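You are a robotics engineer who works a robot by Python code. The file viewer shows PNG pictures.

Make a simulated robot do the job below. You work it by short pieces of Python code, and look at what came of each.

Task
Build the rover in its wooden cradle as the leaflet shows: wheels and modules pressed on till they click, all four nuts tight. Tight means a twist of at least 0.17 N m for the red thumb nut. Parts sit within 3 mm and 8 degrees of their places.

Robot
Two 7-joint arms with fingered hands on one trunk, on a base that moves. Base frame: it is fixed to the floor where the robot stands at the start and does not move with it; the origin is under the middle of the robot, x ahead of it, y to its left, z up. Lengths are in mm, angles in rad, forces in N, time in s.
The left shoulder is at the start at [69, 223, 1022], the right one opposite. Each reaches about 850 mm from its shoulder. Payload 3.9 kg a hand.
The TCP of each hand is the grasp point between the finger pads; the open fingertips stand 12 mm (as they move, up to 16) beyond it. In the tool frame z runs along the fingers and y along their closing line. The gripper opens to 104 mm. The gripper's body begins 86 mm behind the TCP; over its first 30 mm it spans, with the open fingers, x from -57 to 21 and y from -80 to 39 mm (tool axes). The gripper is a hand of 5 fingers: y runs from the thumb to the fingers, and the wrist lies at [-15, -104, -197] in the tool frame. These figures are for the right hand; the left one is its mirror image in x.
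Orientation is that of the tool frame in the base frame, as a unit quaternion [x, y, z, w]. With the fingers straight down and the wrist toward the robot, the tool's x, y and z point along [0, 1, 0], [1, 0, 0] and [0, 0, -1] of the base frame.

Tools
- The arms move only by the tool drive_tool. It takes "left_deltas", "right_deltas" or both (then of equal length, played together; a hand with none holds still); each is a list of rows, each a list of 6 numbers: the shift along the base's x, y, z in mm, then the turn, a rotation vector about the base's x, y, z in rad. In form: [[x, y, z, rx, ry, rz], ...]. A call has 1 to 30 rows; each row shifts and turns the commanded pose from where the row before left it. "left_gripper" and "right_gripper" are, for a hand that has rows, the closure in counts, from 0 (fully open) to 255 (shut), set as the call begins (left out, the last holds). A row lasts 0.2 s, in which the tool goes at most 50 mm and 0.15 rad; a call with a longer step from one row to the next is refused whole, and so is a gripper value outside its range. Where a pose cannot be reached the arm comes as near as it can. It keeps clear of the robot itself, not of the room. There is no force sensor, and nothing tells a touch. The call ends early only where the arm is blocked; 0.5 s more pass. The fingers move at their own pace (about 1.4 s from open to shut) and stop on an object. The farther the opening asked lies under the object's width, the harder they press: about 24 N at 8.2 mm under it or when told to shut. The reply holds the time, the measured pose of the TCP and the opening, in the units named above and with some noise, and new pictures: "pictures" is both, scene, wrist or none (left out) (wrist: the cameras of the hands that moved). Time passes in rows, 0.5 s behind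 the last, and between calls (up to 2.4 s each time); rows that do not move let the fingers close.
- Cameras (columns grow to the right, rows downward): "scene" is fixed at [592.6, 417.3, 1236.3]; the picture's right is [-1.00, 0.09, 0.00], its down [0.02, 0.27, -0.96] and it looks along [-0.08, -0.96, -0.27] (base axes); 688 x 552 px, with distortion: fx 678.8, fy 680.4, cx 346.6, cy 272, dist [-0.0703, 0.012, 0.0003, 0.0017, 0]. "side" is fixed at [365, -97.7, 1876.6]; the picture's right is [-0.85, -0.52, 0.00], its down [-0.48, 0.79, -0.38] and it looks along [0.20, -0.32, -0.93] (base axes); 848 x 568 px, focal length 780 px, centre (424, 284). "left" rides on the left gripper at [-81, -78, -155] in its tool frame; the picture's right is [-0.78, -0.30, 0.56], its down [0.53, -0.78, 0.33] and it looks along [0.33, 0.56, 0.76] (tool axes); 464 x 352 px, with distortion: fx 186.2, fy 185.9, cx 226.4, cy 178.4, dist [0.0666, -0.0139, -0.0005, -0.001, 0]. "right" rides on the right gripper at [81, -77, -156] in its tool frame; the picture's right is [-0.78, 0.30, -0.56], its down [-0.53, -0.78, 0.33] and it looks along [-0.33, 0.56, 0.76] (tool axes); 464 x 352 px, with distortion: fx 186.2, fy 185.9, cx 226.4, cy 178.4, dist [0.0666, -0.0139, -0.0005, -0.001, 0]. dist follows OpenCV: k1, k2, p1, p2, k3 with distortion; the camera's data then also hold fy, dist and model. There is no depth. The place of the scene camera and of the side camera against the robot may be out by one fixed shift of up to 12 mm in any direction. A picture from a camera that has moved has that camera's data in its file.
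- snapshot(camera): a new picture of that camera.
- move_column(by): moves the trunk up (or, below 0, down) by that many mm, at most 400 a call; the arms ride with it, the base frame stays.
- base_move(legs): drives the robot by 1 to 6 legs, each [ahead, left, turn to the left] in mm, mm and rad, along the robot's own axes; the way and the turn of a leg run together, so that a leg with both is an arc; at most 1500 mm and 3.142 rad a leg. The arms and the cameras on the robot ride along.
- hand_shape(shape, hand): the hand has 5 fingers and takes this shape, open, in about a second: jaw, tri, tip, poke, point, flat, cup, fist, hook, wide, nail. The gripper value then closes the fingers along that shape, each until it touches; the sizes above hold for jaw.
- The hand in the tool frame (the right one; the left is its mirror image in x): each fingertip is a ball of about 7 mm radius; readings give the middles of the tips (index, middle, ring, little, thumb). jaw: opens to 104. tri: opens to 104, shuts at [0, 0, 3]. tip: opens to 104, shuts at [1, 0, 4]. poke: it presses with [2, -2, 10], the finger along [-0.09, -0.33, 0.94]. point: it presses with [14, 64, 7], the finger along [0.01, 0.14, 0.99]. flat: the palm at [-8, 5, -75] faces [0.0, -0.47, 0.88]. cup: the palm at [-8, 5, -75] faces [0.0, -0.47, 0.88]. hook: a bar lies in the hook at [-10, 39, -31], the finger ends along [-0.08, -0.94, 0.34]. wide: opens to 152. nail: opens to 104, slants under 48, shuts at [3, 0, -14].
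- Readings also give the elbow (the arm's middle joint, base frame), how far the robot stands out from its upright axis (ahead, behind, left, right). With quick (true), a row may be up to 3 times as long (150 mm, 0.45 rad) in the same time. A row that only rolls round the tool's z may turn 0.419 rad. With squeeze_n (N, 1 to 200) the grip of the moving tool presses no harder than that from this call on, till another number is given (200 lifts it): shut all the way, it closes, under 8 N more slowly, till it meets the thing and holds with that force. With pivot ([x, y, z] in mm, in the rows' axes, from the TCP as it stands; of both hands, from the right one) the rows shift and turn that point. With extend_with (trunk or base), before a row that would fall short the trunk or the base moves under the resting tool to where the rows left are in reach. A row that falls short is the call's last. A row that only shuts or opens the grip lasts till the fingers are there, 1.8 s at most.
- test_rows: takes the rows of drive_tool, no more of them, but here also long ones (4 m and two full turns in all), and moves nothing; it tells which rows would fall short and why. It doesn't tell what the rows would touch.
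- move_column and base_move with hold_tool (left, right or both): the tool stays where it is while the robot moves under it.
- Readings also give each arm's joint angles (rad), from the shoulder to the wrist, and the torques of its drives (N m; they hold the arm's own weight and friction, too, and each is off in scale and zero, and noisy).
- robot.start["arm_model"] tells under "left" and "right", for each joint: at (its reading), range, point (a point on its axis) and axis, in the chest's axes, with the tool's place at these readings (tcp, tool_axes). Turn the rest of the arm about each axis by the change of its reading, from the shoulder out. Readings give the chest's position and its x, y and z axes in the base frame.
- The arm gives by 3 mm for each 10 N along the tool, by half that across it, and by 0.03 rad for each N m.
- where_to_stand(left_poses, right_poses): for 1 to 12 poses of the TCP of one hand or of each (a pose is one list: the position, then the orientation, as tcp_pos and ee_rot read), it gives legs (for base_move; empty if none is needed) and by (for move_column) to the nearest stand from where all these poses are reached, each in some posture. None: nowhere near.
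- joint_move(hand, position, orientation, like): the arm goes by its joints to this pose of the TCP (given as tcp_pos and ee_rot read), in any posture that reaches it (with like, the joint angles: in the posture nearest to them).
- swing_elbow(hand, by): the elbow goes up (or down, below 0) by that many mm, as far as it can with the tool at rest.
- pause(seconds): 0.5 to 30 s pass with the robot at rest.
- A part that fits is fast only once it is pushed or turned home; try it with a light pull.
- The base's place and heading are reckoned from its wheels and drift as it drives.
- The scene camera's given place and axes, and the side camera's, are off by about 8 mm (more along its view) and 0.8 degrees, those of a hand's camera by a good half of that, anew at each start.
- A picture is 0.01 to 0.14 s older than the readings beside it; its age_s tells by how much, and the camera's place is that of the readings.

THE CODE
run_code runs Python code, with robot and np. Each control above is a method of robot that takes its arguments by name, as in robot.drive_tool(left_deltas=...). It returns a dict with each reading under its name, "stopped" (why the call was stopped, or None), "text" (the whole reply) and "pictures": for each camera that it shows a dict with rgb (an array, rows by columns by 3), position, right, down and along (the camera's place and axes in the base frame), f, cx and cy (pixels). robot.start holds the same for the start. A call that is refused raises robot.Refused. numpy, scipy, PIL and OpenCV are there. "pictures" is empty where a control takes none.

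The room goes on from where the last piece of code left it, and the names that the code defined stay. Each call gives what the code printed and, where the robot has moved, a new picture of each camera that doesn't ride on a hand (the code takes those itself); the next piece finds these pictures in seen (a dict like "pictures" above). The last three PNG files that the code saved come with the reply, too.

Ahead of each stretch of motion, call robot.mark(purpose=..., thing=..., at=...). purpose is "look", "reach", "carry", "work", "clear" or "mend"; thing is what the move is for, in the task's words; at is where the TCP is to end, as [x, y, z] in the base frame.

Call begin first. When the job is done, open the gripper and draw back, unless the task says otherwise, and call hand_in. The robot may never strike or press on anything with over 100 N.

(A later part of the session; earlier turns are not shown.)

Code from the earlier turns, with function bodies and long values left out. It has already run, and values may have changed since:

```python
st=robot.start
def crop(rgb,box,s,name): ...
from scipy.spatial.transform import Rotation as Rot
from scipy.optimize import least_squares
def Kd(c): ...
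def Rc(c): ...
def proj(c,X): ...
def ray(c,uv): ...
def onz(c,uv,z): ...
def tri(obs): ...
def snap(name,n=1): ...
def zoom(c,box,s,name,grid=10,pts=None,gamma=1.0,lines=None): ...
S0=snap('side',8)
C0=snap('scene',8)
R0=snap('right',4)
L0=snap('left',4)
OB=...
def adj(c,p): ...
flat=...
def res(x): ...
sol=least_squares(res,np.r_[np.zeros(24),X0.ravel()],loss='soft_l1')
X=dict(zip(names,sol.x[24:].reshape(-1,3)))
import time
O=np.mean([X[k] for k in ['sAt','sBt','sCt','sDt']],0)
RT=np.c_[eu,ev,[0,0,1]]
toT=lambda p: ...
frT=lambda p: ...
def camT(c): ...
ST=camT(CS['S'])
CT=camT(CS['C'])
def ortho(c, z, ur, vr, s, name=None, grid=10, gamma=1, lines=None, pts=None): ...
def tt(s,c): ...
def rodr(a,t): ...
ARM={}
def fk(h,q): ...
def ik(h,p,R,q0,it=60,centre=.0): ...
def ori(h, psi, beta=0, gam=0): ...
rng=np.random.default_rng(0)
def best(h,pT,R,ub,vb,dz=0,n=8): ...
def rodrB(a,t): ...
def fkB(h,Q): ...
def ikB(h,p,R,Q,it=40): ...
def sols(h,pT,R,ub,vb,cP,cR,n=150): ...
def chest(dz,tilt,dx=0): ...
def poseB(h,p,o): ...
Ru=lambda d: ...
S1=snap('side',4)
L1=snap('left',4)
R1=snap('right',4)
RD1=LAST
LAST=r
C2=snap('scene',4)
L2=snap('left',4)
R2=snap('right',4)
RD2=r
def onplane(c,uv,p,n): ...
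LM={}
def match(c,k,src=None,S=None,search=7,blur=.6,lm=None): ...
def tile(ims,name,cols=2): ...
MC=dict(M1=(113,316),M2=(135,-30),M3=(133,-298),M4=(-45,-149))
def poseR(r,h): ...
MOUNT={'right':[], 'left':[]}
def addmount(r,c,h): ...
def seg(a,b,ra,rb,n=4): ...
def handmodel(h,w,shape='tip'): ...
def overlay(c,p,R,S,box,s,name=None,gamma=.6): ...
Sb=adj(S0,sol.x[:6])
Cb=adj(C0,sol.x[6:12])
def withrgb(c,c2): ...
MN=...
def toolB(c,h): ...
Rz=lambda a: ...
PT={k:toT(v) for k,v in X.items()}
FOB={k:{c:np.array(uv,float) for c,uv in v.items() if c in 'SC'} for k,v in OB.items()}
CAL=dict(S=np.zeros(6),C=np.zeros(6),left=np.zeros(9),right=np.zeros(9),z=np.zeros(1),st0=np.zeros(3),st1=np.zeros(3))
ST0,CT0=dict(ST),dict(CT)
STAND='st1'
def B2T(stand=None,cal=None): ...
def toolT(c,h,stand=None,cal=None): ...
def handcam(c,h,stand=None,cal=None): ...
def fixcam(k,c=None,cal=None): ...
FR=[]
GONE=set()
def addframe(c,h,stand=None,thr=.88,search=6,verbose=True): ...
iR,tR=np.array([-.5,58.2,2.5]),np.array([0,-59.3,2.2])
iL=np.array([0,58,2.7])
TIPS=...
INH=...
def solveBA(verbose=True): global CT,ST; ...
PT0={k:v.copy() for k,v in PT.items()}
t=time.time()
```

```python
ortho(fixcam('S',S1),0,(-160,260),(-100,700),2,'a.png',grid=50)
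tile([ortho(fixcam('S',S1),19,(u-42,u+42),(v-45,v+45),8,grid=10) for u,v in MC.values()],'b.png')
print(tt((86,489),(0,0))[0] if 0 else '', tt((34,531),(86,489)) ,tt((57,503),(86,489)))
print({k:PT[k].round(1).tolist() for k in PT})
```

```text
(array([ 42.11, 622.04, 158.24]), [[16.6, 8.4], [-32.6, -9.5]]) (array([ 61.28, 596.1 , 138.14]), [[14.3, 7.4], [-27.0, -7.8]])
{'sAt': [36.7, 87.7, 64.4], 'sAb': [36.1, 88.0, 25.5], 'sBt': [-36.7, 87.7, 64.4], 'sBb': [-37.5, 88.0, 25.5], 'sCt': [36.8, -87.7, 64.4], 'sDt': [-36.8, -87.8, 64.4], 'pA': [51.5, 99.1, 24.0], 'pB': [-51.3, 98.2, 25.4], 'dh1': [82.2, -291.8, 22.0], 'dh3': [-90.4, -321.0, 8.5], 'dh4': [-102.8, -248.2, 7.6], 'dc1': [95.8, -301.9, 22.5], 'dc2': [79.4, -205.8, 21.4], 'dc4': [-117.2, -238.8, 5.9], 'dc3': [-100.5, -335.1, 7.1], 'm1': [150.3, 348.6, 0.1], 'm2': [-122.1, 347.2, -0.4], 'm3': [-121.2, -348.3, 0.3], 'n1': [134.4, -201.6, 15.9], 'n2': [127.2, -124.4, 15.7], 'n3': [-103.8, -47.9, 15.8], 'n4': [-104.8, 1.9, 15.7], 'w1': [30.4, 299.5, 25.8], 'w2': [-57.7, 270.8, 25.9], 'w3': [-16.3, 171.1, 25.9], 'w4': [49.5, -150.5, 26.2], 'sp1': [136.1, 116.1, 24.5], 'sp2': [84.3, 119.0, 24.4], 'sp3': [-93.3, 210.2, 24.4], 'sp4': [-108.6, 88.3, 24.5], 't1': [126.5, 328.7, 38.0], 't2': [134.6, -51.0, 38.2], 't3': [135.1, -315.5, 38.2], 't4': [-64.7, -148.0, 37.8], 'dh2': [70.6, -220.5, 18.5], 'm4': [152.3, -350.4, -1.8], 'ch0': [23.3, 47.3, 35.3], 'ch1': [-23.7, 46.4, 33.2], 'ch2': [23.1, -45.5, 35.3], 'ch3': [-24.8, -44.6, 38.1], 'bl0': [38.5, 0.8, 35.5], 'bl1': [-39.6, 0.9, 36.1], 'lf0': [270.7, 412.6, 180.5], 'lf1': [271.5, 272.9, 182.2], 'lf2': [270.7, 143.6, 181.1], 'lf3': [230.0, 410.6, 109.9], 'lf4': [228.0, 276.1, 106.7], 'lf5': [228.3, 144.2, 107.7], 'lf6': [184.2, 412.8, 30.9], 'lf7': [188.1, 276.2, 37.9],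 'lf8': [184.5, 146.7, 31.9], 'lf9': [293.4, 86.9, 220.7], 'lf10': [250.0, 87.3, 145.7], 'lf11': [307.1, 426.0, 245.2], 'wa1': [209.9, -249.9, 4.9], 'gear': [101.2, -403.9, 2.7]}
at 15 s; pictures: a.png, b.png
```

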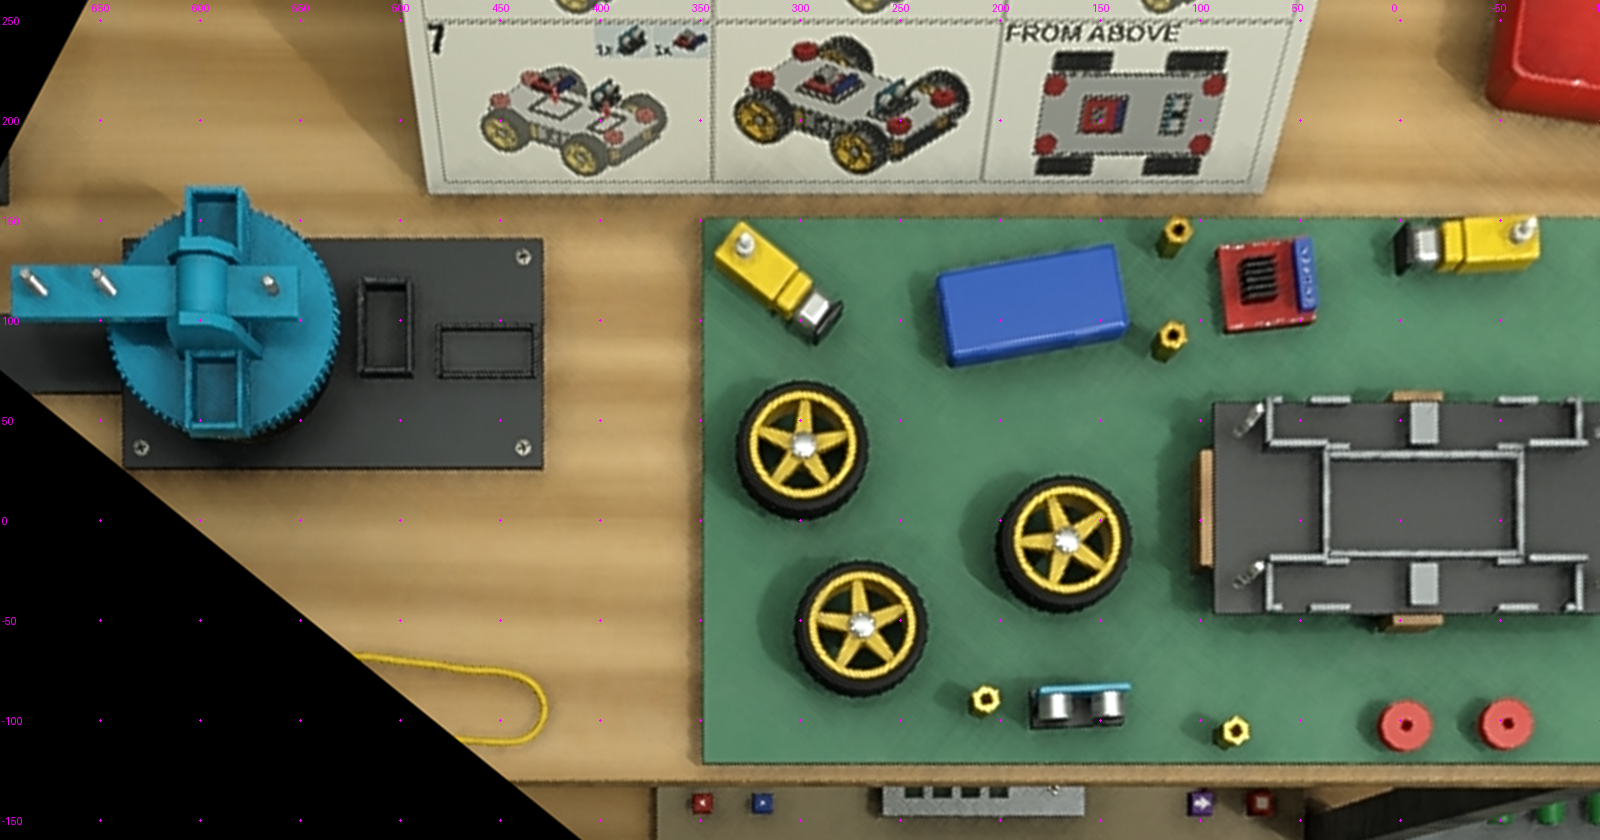

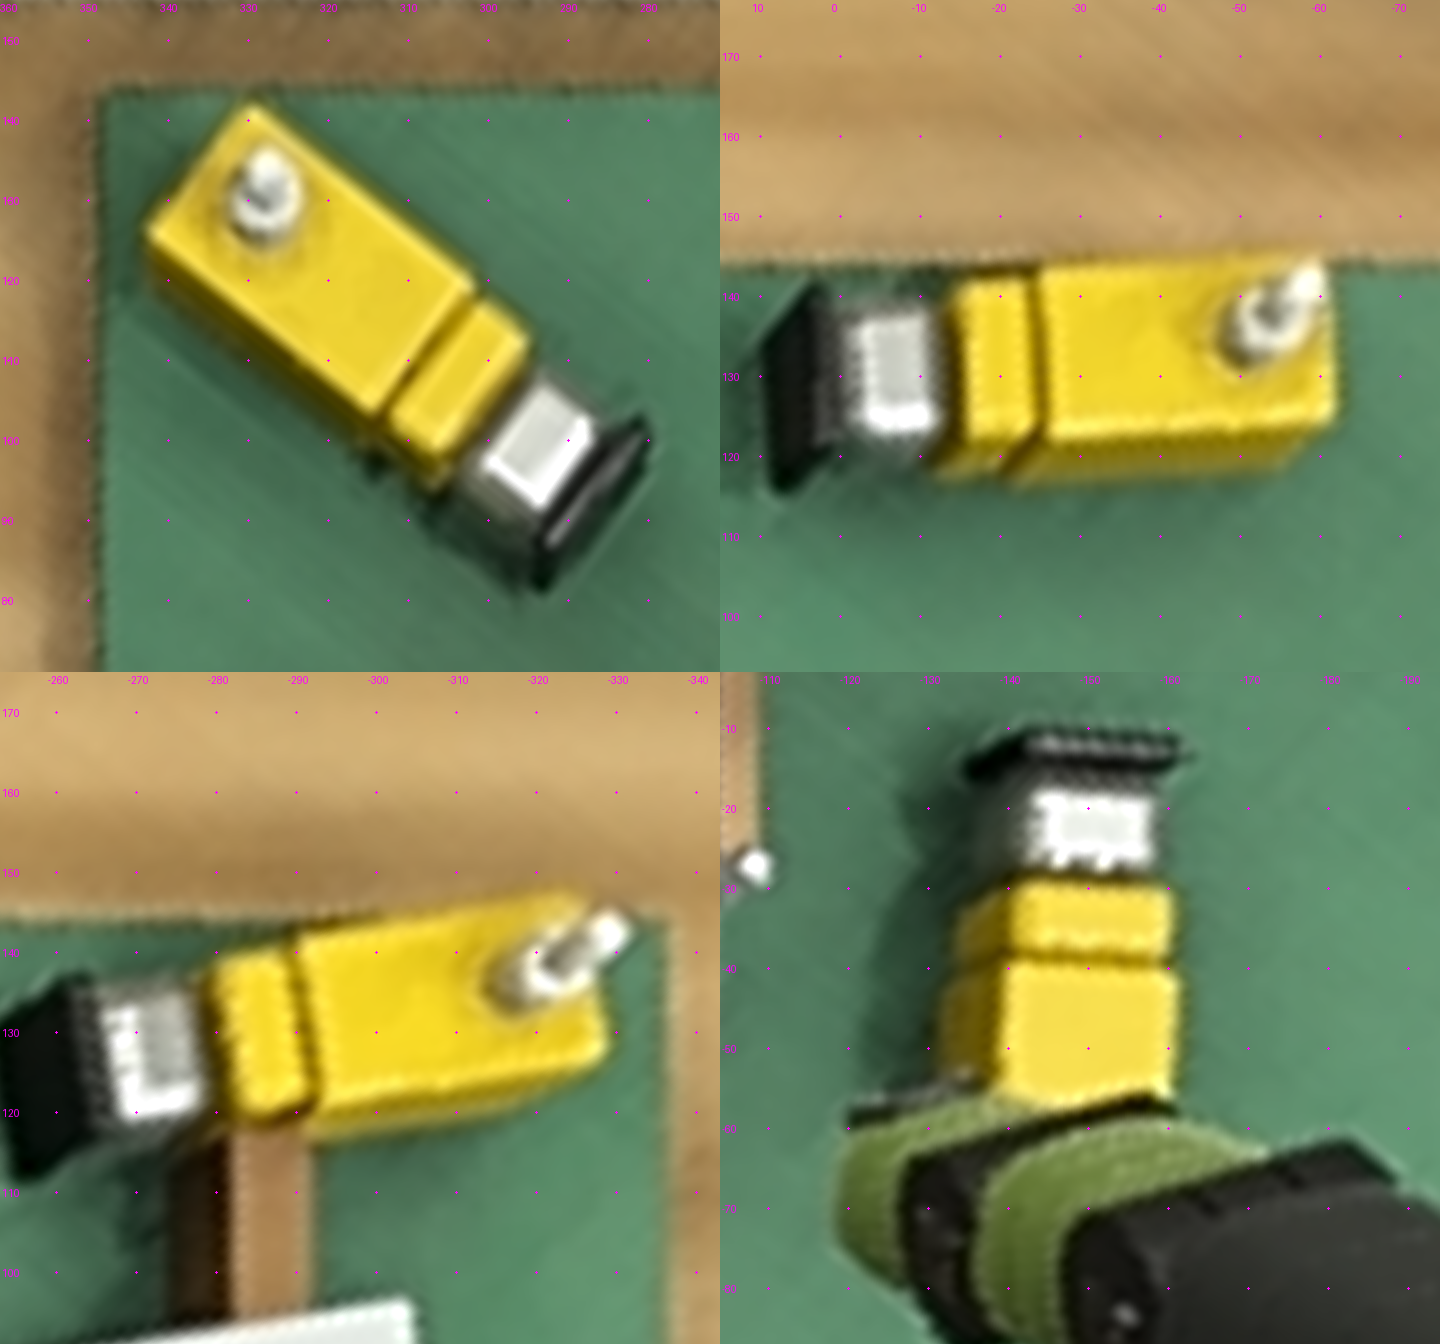

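```python
from scipy.spatial.transform import Slerp
def handmodel(h,w,shape='tip'):
    y=w/2+7; S=[]; tag=[]
    def add(L,t): S.extend(L); tag.extend([t]*len(L))
    dip=.72*y+11.5; pip=.42*y+22
    if shape=='tip':
        add(seg((0,y,3),(2,dip,-15),7,7.8,4),'tip'); add(seg((2,dip,-15),(6,pip,-40),8.2,9,4),'fin'); add(seg((6,pip,-40),(11,24,-86),9.5,11,4),'fin')
        for x,yy,z,y2,z2 in ((-9,36,-32,3,-31),(-26,30,-39,0,-42),(-41,24,-52,0,-54)):
            add(seg((x,yy,z),(x,26,-86),9,11,4),'curl'); add(seg((x,yy,z),(x+1,y2,z2),9,8,4),'curl'); add(seg((x+1,-5,z2-17),(x+1,-5,z2-17),7.5,7.5,1),'curl')
    else:
        for x,z0,x1,e in ((6,3,11,0),(-11,4,-9,10),(-28,0,-28,5),(-43,-17,-46,-2)):
            add(seg((x,y,z0),(x,dip+e,z0-18),7,8,4),'tip'); add(seg((x,dip+e,z0-18),(x,pip+e*1.5,z0*.6-43),8.2,9,3),'fin'); add(seg((x,pip+e*1.5,z0*.6-43),(x1,26,-86),9.5,11,3),'fin')
    add(seg((0,-y,2),(0,-.8*y-5.5,-22),7.7,9,4),'tip'); add(seg((0,-.8*y-5.5,-22),(2,-.45*y-16,-55),9.5,12,4),'fin'); add(seg((2,-.45*y-16,-55),(3,-34,-88),13,17,3),'fin')
    for x in (-39,-18,3): add(seg((x,17,-96),(x*.7-5,-45,-125),18,24,4),'palm')
    add(seg((-15,-58,-136),(-15,-104,-197),34,52,4),'wrist')
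    add([np.r_[84,-83,-164,22]],'cam'); add(seg((70,-76,-160),(15,-72,-156),8,8,4),'cam')
    S=np.array(S)
    if h=='left': S[:,0]*=-1
    return S,np.array(tag)
def box(c,hs,yaw=0): return ('b',np.array(c,float),np.array(hs,float),Rz(np.radians(yaw)))
def cyl(c,r,hh,axis=2): return ('c',np.array(c,float),r,hh,axis)
OBS={'table':box((95,0,-28),(225,1300,20)),'mat':box((14.5,0,-4),(136.5,349,4)),'wall':box((420,0,200),(100,1300,600)),
'leaflet':('b',np.array([240,276,124.]),np.array([153,210,2.]),Rot.from_euler('y',-60,degrees=True).as_matrix()),
'chassis':box((0,0,16.5),(52,100,16.5)),'cradleA':box((0,0,14),(58,13,14)),'cradleB':box((0,0,14),(28,106,14)),
'tray':box((240,-110,12),(55,68,22),-6),'kitplate':box((83,533,-5),(58,106,5)),'turret':cyl((88,585,35),58,45),'kitarm':box((100,620,70),(20,85,50)),'box':box((200,-620,10),(110,170,22)),
'bat':box((100,184,8.5),(22.5,45,8.5),9),'drv':box((112,71,12),(22,22,12),3),'son':box((-97,163,14),(11,24,14)),'deck':box((-10,-270,13),(100,50,14),9.5),'bar1':box((85,-186,8),(31,6,9)),'bar2':box((85,-286,8),(31,6,9))}
for k,(a,b) in dict(A=(1,1),B=(-1,1),C=(1,-1),D=(-1,-1)).items():
    OBS['stud'+k]=cyl((36.8*a,87.8*b,45),2.5,19.5); OBS['hw'+k]=box((28*a,62*b,32),(1.5,14,7.5))
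for k in '1234':
    OBS['w'+k]=cyl((*PT['w'+k][:2],13),33,13); OBS['n'+k]=cyl((*PT['n'+k][:2],7.5),12.5,8); OBS['sp'+k]=cyl((*PT['sp'+k][:2],12),7.5,12.3)
MOT=dict(M1=((114.1,311.2),51.5),M2=((132.6,-29.0),-86.3),M3=((132.2,-294.8),-80.4),M4=((-43.3,-150),177))
def motobs(k,c,a,s=None):
    g=np.array([np.cos(np.radians(a)),np.sin(np.radians(a))])
    if s is None: OBS[k]=box((*c[:2],9.5),(33,11.3,9.5),a); OBS[k+'s']=cyl((*(np.array(c[:2])+22*g),28),4.5,10)
    else:
        sv=np.array([np.cos(np.radians(s)),np.sin(np.radians(s))]); OBS[k]=box(c,(33,9.5,11.3),a); OBS[k+'s']=box((*(np.array(c[:2])+22*g+19*sv),c[2]),(4,10,4),a)
for k,(c,a) in MOT.items(): motobs(k,c,a)
def sdf(o,Pw):
    if o[0]=='b':
        q=np.abs((Pw-o[1])@o[3])-o[2]; return np.linalg.norm(np.maximum(q,0),axis=1)+np.minimum(q.max(1),0)
    d=Pw-o[1]; ax=o[4]; q=np.c_[np.linalg.norm(np.delete(d,ax,1),axis=1)-o[2],np.abs(d[:,ax])-o[3]]
    return np.linalg.norm(np.maximum(q,0),axis=1)+np.minimum(q.max(1),0)
def clear(h,path,w,shape='tip',skip=(),held=None,top=4):
    S,tag=handmodel(h,w,shape)
    if held is not None: S=np.vstack([S,held]); tag=np.r_[tag,['held']*len(held)]
    Pw=np.concatenate([p+S[:,:3]@R.T for p,R in path]); rr=np.tile(S[:,3],len(path)); out=[]
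    for k,o in OBS.items():
        if k in skip: continue
        d=sdf(o,Pw)-rr; i=d.argmin(); out.append((round(float(d[i]),1),k,str(tag[i%len(S)]),int(i//len(S))))
    return sorted(out)[:top]
def mkpath(wps,vmax=40,wmax=.14,acc=14,blend=25,vend=None):
    # wps: list of (p,R); returns poses per row; corners rounded, speed eased
    n=len(wps); d=[max(np.linalg.norm(wps[i+1][0]-wps[i][0]),Rot.from_matrix(wps[i+1][1]@wps[i][1].T).magnitude()*vmax/wmax,1e-3) for i in range(n-1)]
    s=np.r_[0,np.cumsum(d)]; L=s[-1]; N=max(int(L/.5),8); g=np.linspace(0,L,N+1)
    Pp=np.array([np.interp(g,s,[w[0][i] for w in wps]) for i in range(3)]).T
    Q=Slerp(s,Rot.from_matrix([w[1] for w in wps]))(np.clip(g,0,L)).as_quat()
    for i in range(1,len(Q)):
        if Q[i]@Q[i-1]<0: Q[i]*=-1
    if n>2:
        A=np.c_[Pp,Q]; cs=np.vstack([np.zeros(7),np.cumsum(A,0)]); idx=np.arange(N+1); k=np.minimum(np.minimum(idx,N-idx)//2,int(blend/(L/N)))
        A=(cs[idx+k+1]-cs[idx-k])/(2*k+1)[:,None]; Pp=A[:,:3]; Q=A[:,3:]
    m=1
    while True:
        j=np.arange(1,m+1); v=np.minimum(vmax,np.minimum(acc*j,(vend or acc*.6)+acc*.7*(m-j)))
        if v.sum()>=L: break
        m+=1
    ss=np.cumsum(v)*L/v.sum()
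    return [(np.array([np.interp(x,g,Pp[:,i]) for i in range(3)]),Rot.from_quat([np.interp(x,g,Q[:,i]) for i in range(4)]).as_matrix()) for x in ss]
def rows(start,path):
    A,b=B2T(); out=[]; p0,R0_=start
    for p,R in path:
        out.append([float(x) for x in np.r_[A.T@(p-p0),A.T@Rot.from_matrix(R@R0_.T).as_rotvec()]]); p0,R0_=p,R
    return out
CUR={}; HC={}; CMD={}; SHAPE={'left':'tip','right':'tip'}
def look(h,n=1):
    HC[h]=snap(h,n); CUR[h]=toolT(HC[h],h); return CUR[h]
def wp(h,p,psi,beta=0,gam=0): return np.array(p,float),ori(h,psi,beta,gam)
def test(h,wps,start=None):
    r=robot.test_rows(**{h+'_deltas':rows(start or CUR[h],wps)}); return r['text']
look('left'); look('right'); print(CUR['left'][0],CUR['right'][0])
def tcp_for(ball,R,zt=2.6): return np.array(ball,float)-R@[0,0,zt],R
Rp=ori('left',-128.5,52); g1=tcp_for((114.1,311.2,11),Rp)
pre1=(g1[0]+[-20,15,70],Rp)
Rd=ori('left',-55,-38); d1=tcp_for((-22,405,4),Rd)
Rg=ori('left',35,0); rg=tcp_for((-22,405,10),Rg); pl=tcp_for((39.3,42,43),ori('left',0))
print(clear('left',mkpath([pre1,g1]),84,skip=('M1',))); print(clear('left',[d1],84,skip=('M1',))); print(clear('left',[rg],32),clear('left',[pl],26))
up=lambda w,z:(w[0]+[0,0,z],w[1])
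seq=[up(pre1,60),pre1,g1,up(g1,60),up(d1,60),d1,up(d1,50),up(rg,40),rg,up(rg,90),up(pl,50),pl]
print(test('left',seq))
```

```text
[-73.09 -14.12 388.42] [-129.71 -368.04  483.14]
[(-6.3, 'w1', 'fin', 4), (3.7, 'mat', 'tip', 4), (7.0, 'kitarm', 'wrist', 4), (11.7, 'table', 'tip', 4)]
[(4.7, 'table', 'tip', 0), (7.9, 'turret', 'wrist', 0), (8.5, 'kitarm', 'wrist', 0), (9.1, 'mat', 'tip', 0)]
[(10.6, 'table', 'tip', 0), (24.0, 'kitplate', 'tip', 0), (36.4, 'mat', 'tip', 0), (74.6, 'w1', 'fin', 0)] [(2.5, 'hwA', 'tip', 0), (2.9, 'chassis', 'tip', 0), (7.9, 'cradleB', 'tip', 0), (21.6, 'studA', 'curl', 0)]
left hand would fall short: row 1, 2, 3, 4, 5, 6, 7, 8 (row 1: joint 3, 7 at its end (1 is at the shoulder); short by 218.0 mm and 1.134 rad; another posture of the arm reaches the last pose; with extend_with the robot looks for a place from which the rows are in reach)
left fingertips at the last pose, as now bent (base frame): [[583.0, -503.0, 903.0], [528.0, -473.0, 952.0], [530.0, -457.0, 960.0], [533.0, -447.0, 967.0], [472.0, -463.0, 903.0]]
at 17 s; pictures: scene, side
```

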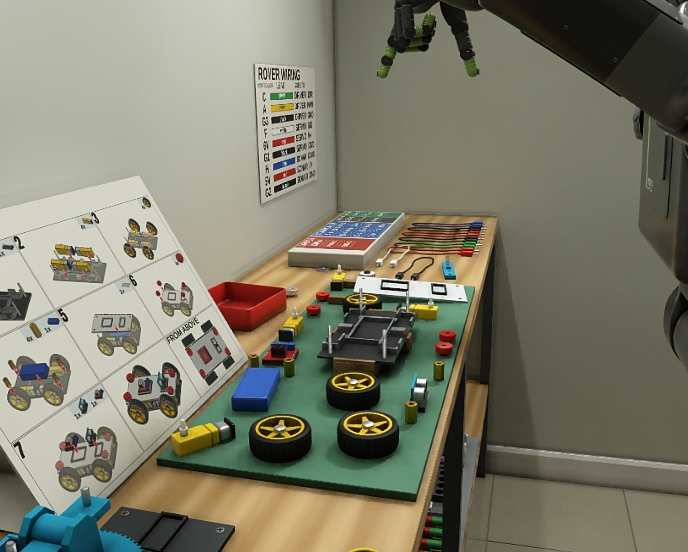

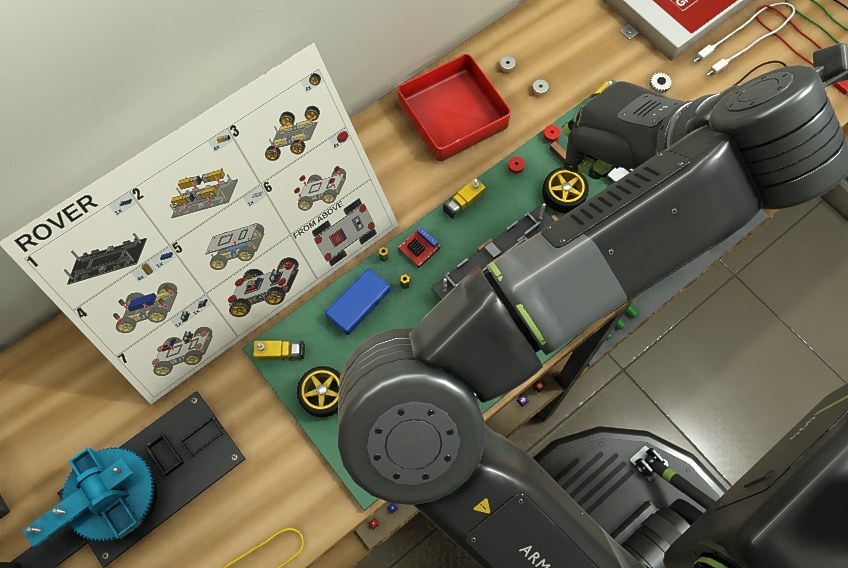

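```python
def chestT(r=None):
    r=r or LAST; A,b=B2T(); u,s,vt=np.linalg.svd(np.array(r['chest axes']).T); return A@np.array(r['chest position'])+b,A@(u@vt)
def track(h,path,Q=None,n=80,cP=None,ret=False,gain=.12):
    cp,cR=cP or chestT(); lo,hi=ARM[h]['rng'].T; s=1 if h=='left' else -1
    loc=lambda w:(cR.T@(w[0]-cp),cR.T@w[1])
    if Q is None:
        Q,e,ps=ikB(h,*loc(path[0]),lo+(hi-lo)*rng.uniform(.05,.95,(n,7)),35); Q=Q[(e<1.5)&(s*ps[:,3,1]>150)]
        if not len(Q): return 'none'
    Q=np.atleast_2d(np.array(Q,float)); Q0=Q.copy(); mm=np.full(len(Q),9.); ee=np.zeros(len(Q)); hist=[]; ez=np.full(len(Q),999.)
    for w in path:
        pp,RR,ps,axs=fkB(h,Q); J=np.concatenate([np.cross(axs,pp[:,None]-ps),200*axs],2).transpose(0,2,1); N=np.linalg.svd(J)[2][:,-1]
        g=1/np.maximum(Q-lo,.02)**2-1/np.maximum(hi-Q,.02)**2
        Q=Q+N*np.clip(.03*(N*g).sum(1),-gain,gain)[:,None]
        Q,e,ps=ikB(h,*loc(w),Q,4); mm=np.minimum(mm,np.minimum(Q-lo,hi-Q).min(1)); ee=np.maximum(ee,e); hist.append(Q.copy()); ez=np.minimum(ez,(ps[:,3]@cR.T+cp)[:,2])
    i=np.argmax(mm-ee/20)
    if ret: return np.array(hist)[:,i]
    return 'margin %.2f err %.1f elbowz>=%d q0 %s qend %s'%(mm[i],ee[i],ez[i],Q0[i].round(2),Q[i].round(2))
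def dense(wps): return [wps[0]]+[w for a,b in zip(wps,wps[1:]) for w in mkpath([a,b],acc=40)]
for nm,(pp_,pb),(dp,db),rp,spot in (('a',(-128.5,40),(-20,-50),70,(-25,395)),('a2',(-128.5,40),(-45,-50),45,(-30,400)),('b',(51.5,-45),(60,45),-30,(-25,410)),('b2',(51.5,-40),(20,50),-70,(-25,400)),('b3',(51.5,-40),(90,50),0,(-30,410))):
    g1=tcp_for((114.1,311.2,11),ori('left',pp_,pb)); d1=tcp_for((*spot,4),ori('left',dp,db)); rg=tcp_for((*spot,10),ori('left',rp))
    print(nm,clear('left',[g1],84,skip=('M1',),top=3),clear('left',[d1],84,top=3))
    seq=[up(g1,100),g1,up(g1,60),up(d1,60),d1,up(d1,50),up(rg,40),rg,up(rg,90),up(pl,50),pl]
    print('   ',track('left',dense(seq))); print('   now',track('left',dense([CUR['left']]+seq),Q=LAST['left_joint angles'])); print('   ',test('left',seq).split('\n')[0])
```

```text
a [(0.4, 'w1', 'fin', 0), (3.7, 'mat', 'tip', 0), (11.7, 'table', 'tip', 0)] [(-0.3, 'kitplate', 'curl', 0), (4.7, 'table', 'tip', 0), (22.2, 'mat', 'tip', 0)]
    margin 0.05 err 0.0 elbowz>=209 q0 [ 1.79  0.86 -2.15  1.03  2.86 -1.31 -2.7 ] qend [ 1.55  0.43 -1.77  1.87  0.8  -1.34  1.59]
   now margin 0.00 err 590.4 elbowz>=93 q0 [ 2.13  0.24 -1.24  1.8  -1.62  1.89 -1.61] qend [ 1.6   0.42 -1.83  1.87 -2.32  1.3  -1.51]
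    left hand would fall short: row 1, 2, 3, 4, 5, 6, 7 (row 1: joint 7 at its end (1 is at the shoulder); short by 249.0 mm and 1.239 rad; another posture of the arm reaches the last pose; with extend_with the robot looks for a place from which the rows are in reach)
a2 [(0.4, 'w1', 'fin', 0), (3.7, 'mat', 'tip', 0), (11.7, 'table', 'tip', 0)] [(-11.2, 'turret', 'wrist', 0), (-1.3, 'kitplate', 'curl', 0), (4.7, 'table', 'tip', 0)]
    margin 0.27 err 0.0 elbowz>=211 q0 [ 1.38  0.91 -1.33  1.03  2.33 -1.46 -2.45] qend [ 1.39  0.44 -1.59  1.87  0.72 -1.44  1.48]
   now margin 0.00 err 590.4 elbowz>=125 q0 [ 2.13  0.24 -1.24  1.8  -1.62  1.89 -1.61] qend [ 1.49  0.44 -1.7   1.87 -2.37  1.38 -1.59]
    left hand would fall short: row 1, 2, 3, 4, 5, 6, 7 (row 1: joint 7 at its end (1 is at the shoulder); short by 249.0 mm and 1.239 rad; another posture of the arm reaches the last pose; with extend_with the robot looks for a place from which the rows are in reach)
b [(1.6, 'w1', 'fin', 0), (3.7, 'mat', 'tip', 0), (11.7, 'table', 'tip', 0)] [(4.7, 'table', 'tip', 0), (11.2, 'mat', 'tip', 0), (12.8, 'kitplate', 'fin', 0)]
    margin 0.05 err 0.0 elbowz>=254 q0 [ 1.53  1.18 -1.76  1.99  0.45 -0.94  2.43] qend [ 1.4   0.44 -1.59  1.87  0.72 -1.44  1.48]
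   now margin 0.00 err 89.7 elbowz>=248 q0 [ 2.13  0.24 -1.24  1.8  -1.62  1.89 -1.61] qend [ 1.49  0.44 -1.7   1.87 -2.37  1.38 -1.59]
    left hand would fall short: row 2, 7, 8, 9, 10 (row 2: joint 5 at its end (1 is at the shoulder); short by 34.0 mm and 0.0 rad; another posture of the arm reaches the last pose; with extend_with the robot looks for a place from which the rows are in reach)
b2 [(3.6, 'w1', 'fin', 0), (3.7, 'mat', 'tip', 0), (11.7, 'table', 'tip', 0)] [(-0.5, 'w3', 'cam', 0), (4.4, 'kitplate', 'tip', 0), (4.7, 'table', 'tip', 0)]
    margin 0.16 err 0.0 elbowz>=262 q0 [ 1.78  1.12 -2.02  1.97  0.56 -0.96  2.43] qend [ 1.4   0.44 -1.59  1.87  0.72 -1.44  1.48]
   now margin 0.00 err 288.4 elbowz>=177 q0 [ 2.13  0.24 -1.24  1.8  -1.62  1.89 -1.61] qend [ 1.3   0.44 -1.48  1.87 -2.48  1.5  -1.73]
    left hand would fall short: row 7, 8, 9, 10 (row 7: joint 3, 7 at its end (1 is at the shoulder); short by 2.0 mm and 0.716 rad; another posture of the arm reaches the last pose; with extend_with the robot looks for a place from which the rows are in reach)
b3 [(3.6, 'w1', 'fin', 0), (3.7, 'mat', 'tip', 0), (11.7, 'table', 'tip', 0)] [(-0.8, 'M1s', 'cam', 0), (4.7, 'table', 'tip', 0), (5.1, 'mat', 'tip', 0)]
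    margin 0.01 err 0.0 elbowz>=268 q0 [ 1.74  1.13 -1.97  1.97  0.56 -0.97  2.41] qend [ 1.42  0.44 -1.62  1.87  0.73 -1.43  1.5 ]
   now margin 0.01 err 0.0 elbowz>=265 q0 [ 2.13  0.24 -1.24  1.8  -1.62  1.89 -1.61] qend [ 1.52  0.43 -1.73  1.87 -2.36  1.36 -1.57]
    every row is in reach
at 22 s; pictures: scene, side
```

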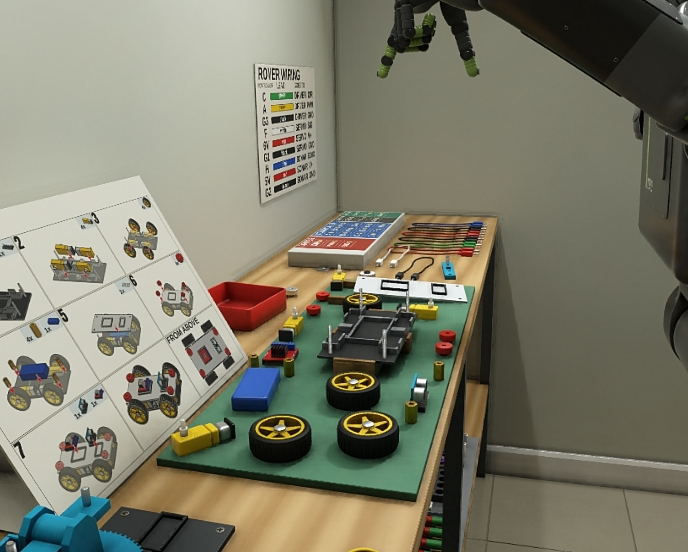

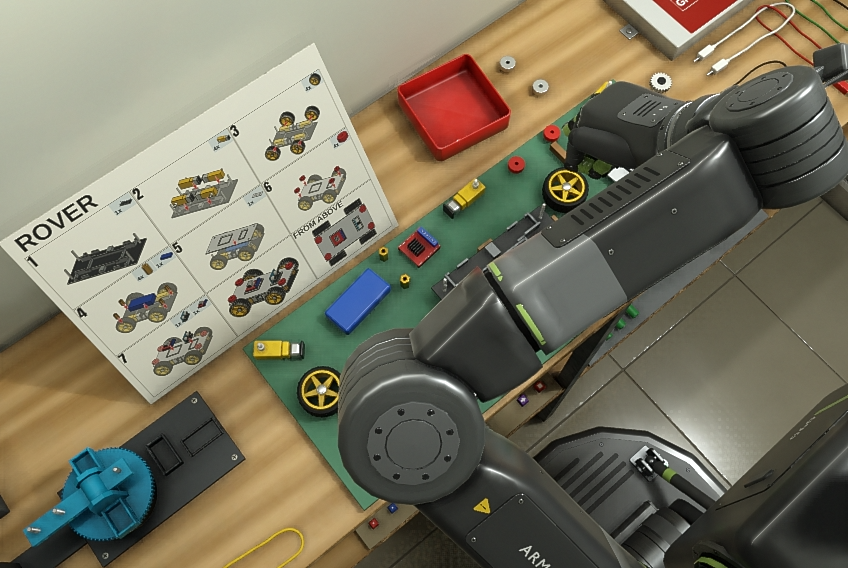

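```python
g1=tcp_for((114.1,311.2,11),ori('left',51.5,-40)); spot=(-35,410); d1=tcp_for((*spot,3.5),ori('left',90,50)); rg=tcp_for((*spot,10),ori('left',0))
seq=[up(g1,100),g1,up(g1,60),up(d1,60),d1,up(d1,50),up(rg,40),rg,up(rg,90),up(pl,50),pl]
D_=dense([CUR['left']]+seq); H_=track('left',D_,Q=LAST['left_joint angles'],ret=True); cp,cR=chestT()
for w,q in list(zip(D_,H_))[::3]: print(w[0].round(),q.round(2),(cR@fk('left',q)[2][3]+cp).round())
print(clear('left',mkpath([CUR['left'],up(g1,100),g1]),84,top=5))
print(clear('left',mkpath([g1,up(g1,60),up(d1,60),d1]),66,skip=('M1','M1s'),top=8))
```

```text
[-73. -14. 388.] [ 2.18  0.25 -1.31  1.79 -1.58  1.83 -1.61] [-160.  292.  506.]
[-29.  64. 323.] [ 2.22  0.55 -1.6   2.05 -1.69  1.55 -1.38] [-191.  384.  491.]
[ 15. 141. 257.] [ 2.1   0.81 -1.75  2.19 -1.97  1.41 -1.19] [-215.  452.  436.]
[ 60. 219. 192.] [ 1.89  1.02 -1.82  2.17 -2.29  1.26 -1.04] [-247.  498.  373.]
[104. 297. 126.] [ 1.64  1.14 -1.8   2.01 -2.54  1.05 -0.85] [-274.  518.  326.]
[113. 312.  36.] [ 1.39  1.1  -1.78  1.88 -2.8   0.93 -0.66] [-266.  511.  285.]
[113. 312.  73.] [ 1.31  1.13 -1.57  1.93 -2.7   1.   -0.82] [-278.  517.  279.]
[ 78. 336.  71.] [ 1.46  1.06 -1.58  1.88 -2.31  1.38 -1.06] [-253.  505.  298.]
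[ 43. 359.  69.] [ 1.56  0.94 -1.66  1.71 -2.06  1.7  -1.19] [-219.  482.  315.]
[  9. 382.  67.] [ 1.71  0.78 -1.94  1.47 -1.79  1.87 -1.28] [-183.  447.  345.]
[-26. 405.  66.] [ 1.76  0.59 -2.27  1.19 -1.52  1.97 -1.43] [-148.  399.  356.]
[-33. 410.   5.] [ 1.62  0.49 -2.37  1.02 -1.46  1.89 -1.47] [-132.  372.  316.]
[-33. 410.  55.] [ 1.83  0.55 -2.45  1.26 -1.44  1.83 -1.47] [-146.  391.  375.]
[-34. 410.  54.] [ 1.88  0.81 -2.26  1.64 -1.79  1.72 -1.53] [-196.  456.  377.]
[-34. 410.  54.] [ 1.86  1.08 -2.12  1.92 -2.07  1.54 -1.72] [-263.  510.  358.]
[-35. 410.  53.] [ 1.76  1.36 -1.97  2.07 -2.22  1.22 -2.02] [-343.  545.  331.]
[-35. 410.  53.] [ 1.63  1.55 -1.86  2.07 -2.12  0.81 -2.41] [-404.  555.  320.]
[-35. 410.  47.] [ 1.53  1.55 -1.77  2.07 -2.14  0.8  -2.4 ] [-403.  555.  319.]
[-27. 372. 102.] [ 1.55  1.49 -1.6   2.15 -2.07  1.01 -2.35] [-384.  553.  321.]
[ -4. 257. 100.] [ 1.51  1.16 -1.56  2.2  -2.23  1.22 -1.99] [-280.  521.  310.]
[ 19. 142.  97.] [ 1.51  0.77 -1.57  2.1  -2.29  1.4  -1.76] [-181.  444.  302.]
[39. 42. 96.] [ 1.56  0.45 -1.62  1.9  -2.27  1.45 -1.64] [-124.  354.  311.]
[(3.6, 'w1', 'fin', 16), (3.7, 'mat', 'tip', 16), (5.4, 'M1', 'tip', 16), (11.7, 'table', 'tip', 16), (13.9, 'M1s', 'fin', 15)]
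[(4.2, 'table', 'tip', 17), (13.7, 'mat', 'tip', 17), (14.0, 'w1', 'fin', 0), (18.0, 'leaflet', 'cam', 17), (25.8, 'kitplate', 'fin', 17), (44.6, 'bat', 'tip', 0), (61.1, 'w2', 'tip', 16), (88.4, 'turret', 'palm', 16)]
at 22 s; pictures: none, as the robot has not moved
```

```python
def mark(purpose,thing,pT):
    A,b=B2T(); robot.mark(purpose=purpose,thing=thing,at=[round(float(x),1) for x in A.T@(np.array(pT,float)-b)])
G=lambda w:int(round(np.clip(255*(1-w/104),0,255)))
LOG=[]
def drive(h,path,grip=None,sq=None,start=None,quiet=False,n=1):
    global LAST
    rw=rows(start or CUR[h],path); k=int(np.ceil(len(rw)/30)); m=int(np.ceil(len(rw)/k))
    for i in range(k):
        kw={h+'_deltas':rw[i*m:(i+1)*m]}
        if i==0 and grip is not None: kw[h+'_gripper']=int(grip)
        if i==0 and sq is not None: kw['squeeze_n']=sq
        r=robot.drive_tool(**kw); LAST=r
        if r['stopped']: print('STOPPED',r['stopped']); break
    look(h,n); addmount(r,HC[h],h); CMD[h]=path[-1]; LOG.append((h,path[-1],CUR[h],r))
    if not quiet: report(h)
    return r
def report(h):
    p,R=CUR[h]; pc,Rc_=CMD[h]; r=LAST; ft=np.array(r[h+'_fingertips'])
    print(h,'t',r['time_s'],'at',p.round(1),'err',(p-pc).round(2),np.degrees(Rot.from_matrix(R@Rc_.T).as_rotvec()).round(2),'w',r[h+'_width'],'idx',ft[0],'th',ft[4],'q',np.array(r[h+'_joint angles']).round(2))
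def go(h,wps,grip=None,sq=None,n=1,quiet=False,**kw): return drive(h,mkpath([CUR[h]]+list(wps),**kw),grip,sq,quiet=quiet,n=n)
mark('reach','motor',g1[0])
r=go('left',[up(g1,90)],grip=G(84),n=3); print(r['text'])
addframe(HC['left'],'left'); zoom(HC['left'],(0,0,464,352),3,'a.png',grid=0)
```

```text
left t 26.3 at [112.8 314.7 102.8] err [ 0.01  2.48 -0.21] [0.1  0.21 0.11] w 85.9 idx [ 0.1 49.4  4.4] th [  0.  -50.8   2.5] q [ 1.43  1.16 -1.62  1.96 -2.61  1.03 -0.85]
time_s: 26.3
left_tcp_pos: [688.7, -252.9, 962.8]
left_ee_rot: [0.455, 0.823, -0.165, 0.297]
left_width: 85.9
left_shape: tip
left_fingertips: [[0.1, 49.4, 4.4], [8.9, -3.0, -47.4], [24.8, -7.4, -56.0], [36.5, -7.8, -62.0], [0.0, -50.8, 2.5]]
left_joint angles: [1.433, 1.155, -1.623, 1.963, -2.608, 1.028, -0.853]
left_joint torques: [11.4, 1.27, 8.45, 0.1, -0.76, -0.23, -0.25]
left_elbow: [387.6, 70.9, 1157.5]
right_tcp_pos: [231.1, -815.7, 1342.2]
right_ee_rot: [0.813, 0.582, 0.001, -0.002]
right_width: 97.7
right_shape: tip
right_fingertips: [[-0.6, 58.2, 1.9], [-8.5, -3.7, -47.3], [-25.2, -7.4, -55.2], [-35.7, -8.7, -60.5], [0.0, -58.9, 2.4]]
right_joint angles: [0.358, 2.154, 0.454, 1.749, 2.128, -1.541, 0.398]
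right_joint torques: [1.83, 9.95, 4.27, -4.15, -0.34, 0.52, -0.06]
right_elbow: [-120.7, -816.6, 1367.5]
left joints allow a turn about the tool's z of: [0.349, -6.283]
trunk travel left (down, up): [-299.0, 93.0]
robot x, y, heading: [65.0, -359.4, -0.333]
stands out: [602.0, 368.0, 583.0, 570.0]
chest position: [42.4, -354.6, 1184.0]
chest axes: [[0.9457, -0.3235, -0.0319], [0.3237, 0.9462, 0.0002], [0.0301, -0.0105, 0.9995]]
left 9 {'w1': [-1.5, -1.6], 'sp1': [-1.9, -1.5], 'lf0': [-1.1, -0.8], 'lf1': [-2.0, -1.0], 'lf3': [-1.0, -1.0], 'lf4': [-1.5, -1.1], 'lf5': [-2.0, -1.3], 'lf7': [-1.3, -1.0], 'lf8': [-1.7, -1.2]}
at 27 s; pictures: scene, side, a.png
```

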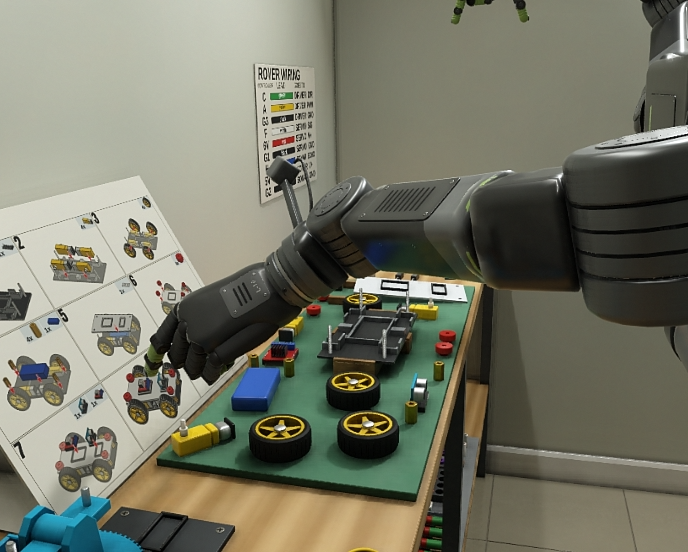

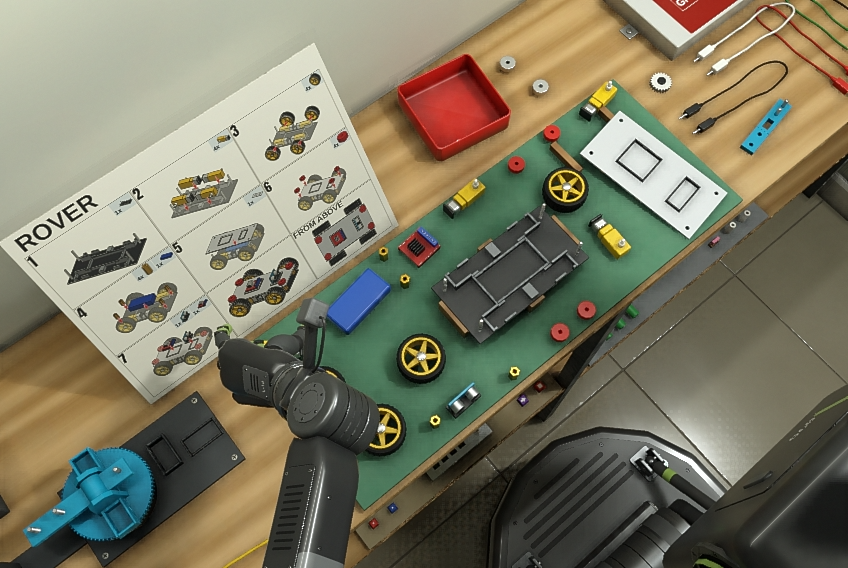

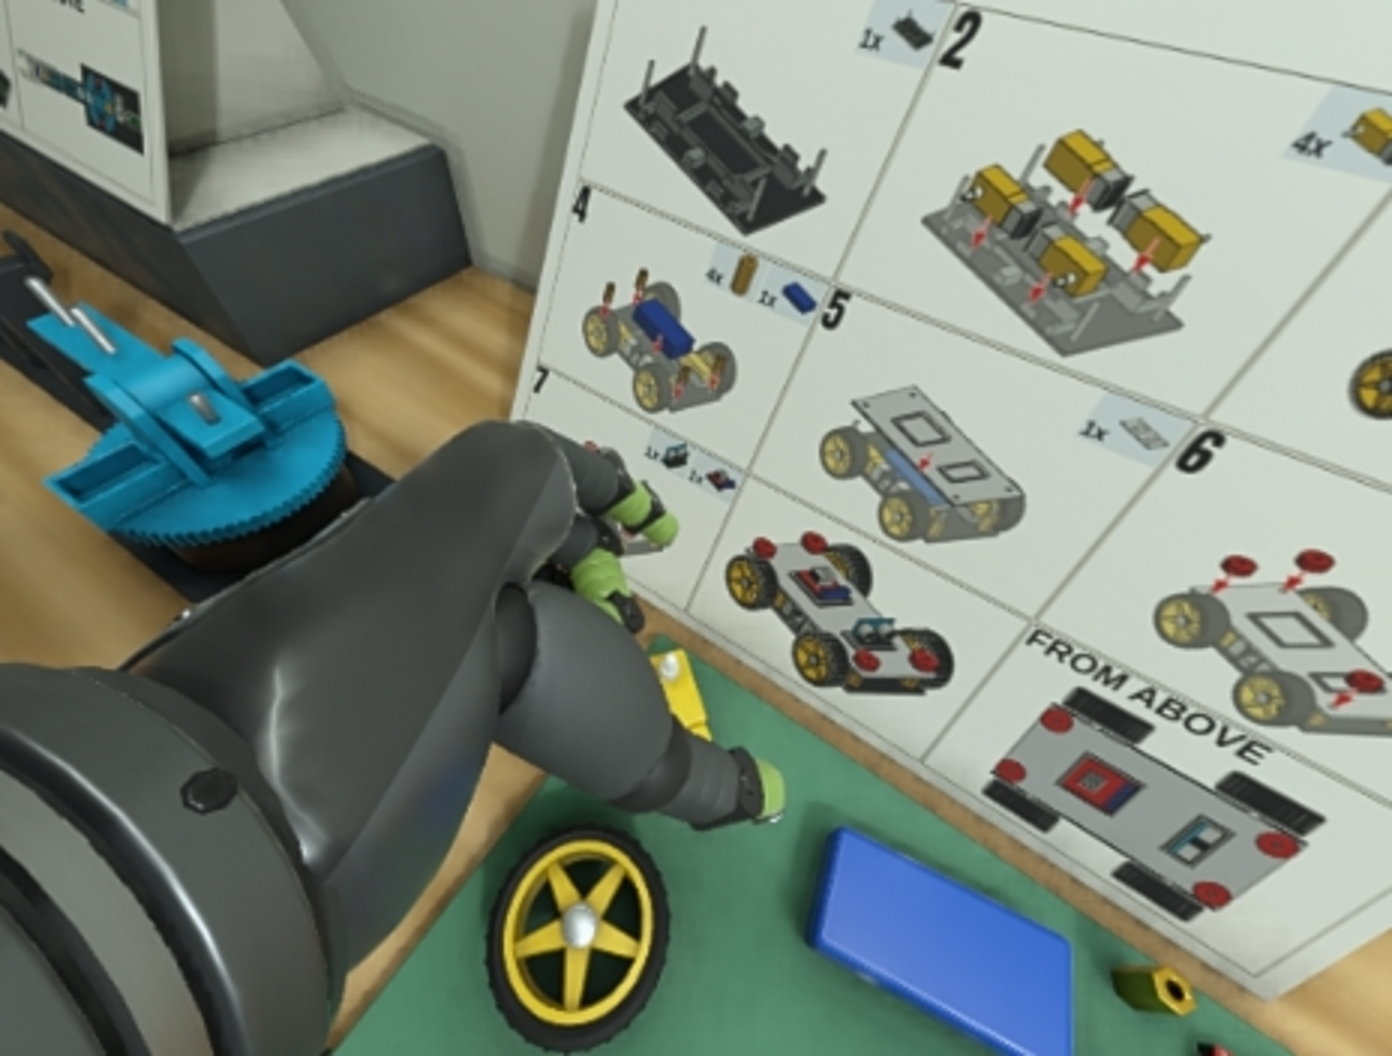

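```python
LEAF=HC['left']; S3=snap('side',4); C3=snap('scene',4)
def tipsT(h,r=None,c=None):
    r=r or LAST; p,R=toolT(c or HC[h],h); return p+np.array(r[h+'_fingertips'])[[0,4]]@R.T
def circ(c,X_,rad):
    uv=proj(c,X_)[0]; d=(X_-c['position'])@Rc(c)[2]; t=np.linspace(0,6.29,30); return np.c_[uv[0]+np.cos(t)*rad*c['f']/d,uv[1]+np.sin(t)*rad*c['f']/d]
def showtips(h,S_,C_,name='a.png',half=20,s=12):
    ims=[]; T_=tipsT(h)
    for c in (fixcam('S',S_),fixcam('C',C_),handcam(HC[h],h)):
        for X_,rad in zip(T_,(6.9,7.6)):
            uv=proj(c,X_)[0]; print(uv.round(1),end=' '); ims.append(zoom(c,(uv[0]-half,uv[1]-half,int(uv[0]-half)+2*half,int(uv[1]-half)+2*half),s,None,grid=5,gamma=.7,lines=[circ(c,X_,rad)]))
    print(); tile([ims[i] for i in (0,2,4,1,3,5)],name,cols=3)
showtips('left',S3,C3)
zoom(LEAF,(310,195,464,335),9,'b.png',grid=0)
```

```text
[224.7 329.7] [305.5 329.4] [149.3 371.6] [239.  347.2] [219.8 175.9] [251.3 264.3]
at 30 s; pictures: a.png, b.png
```

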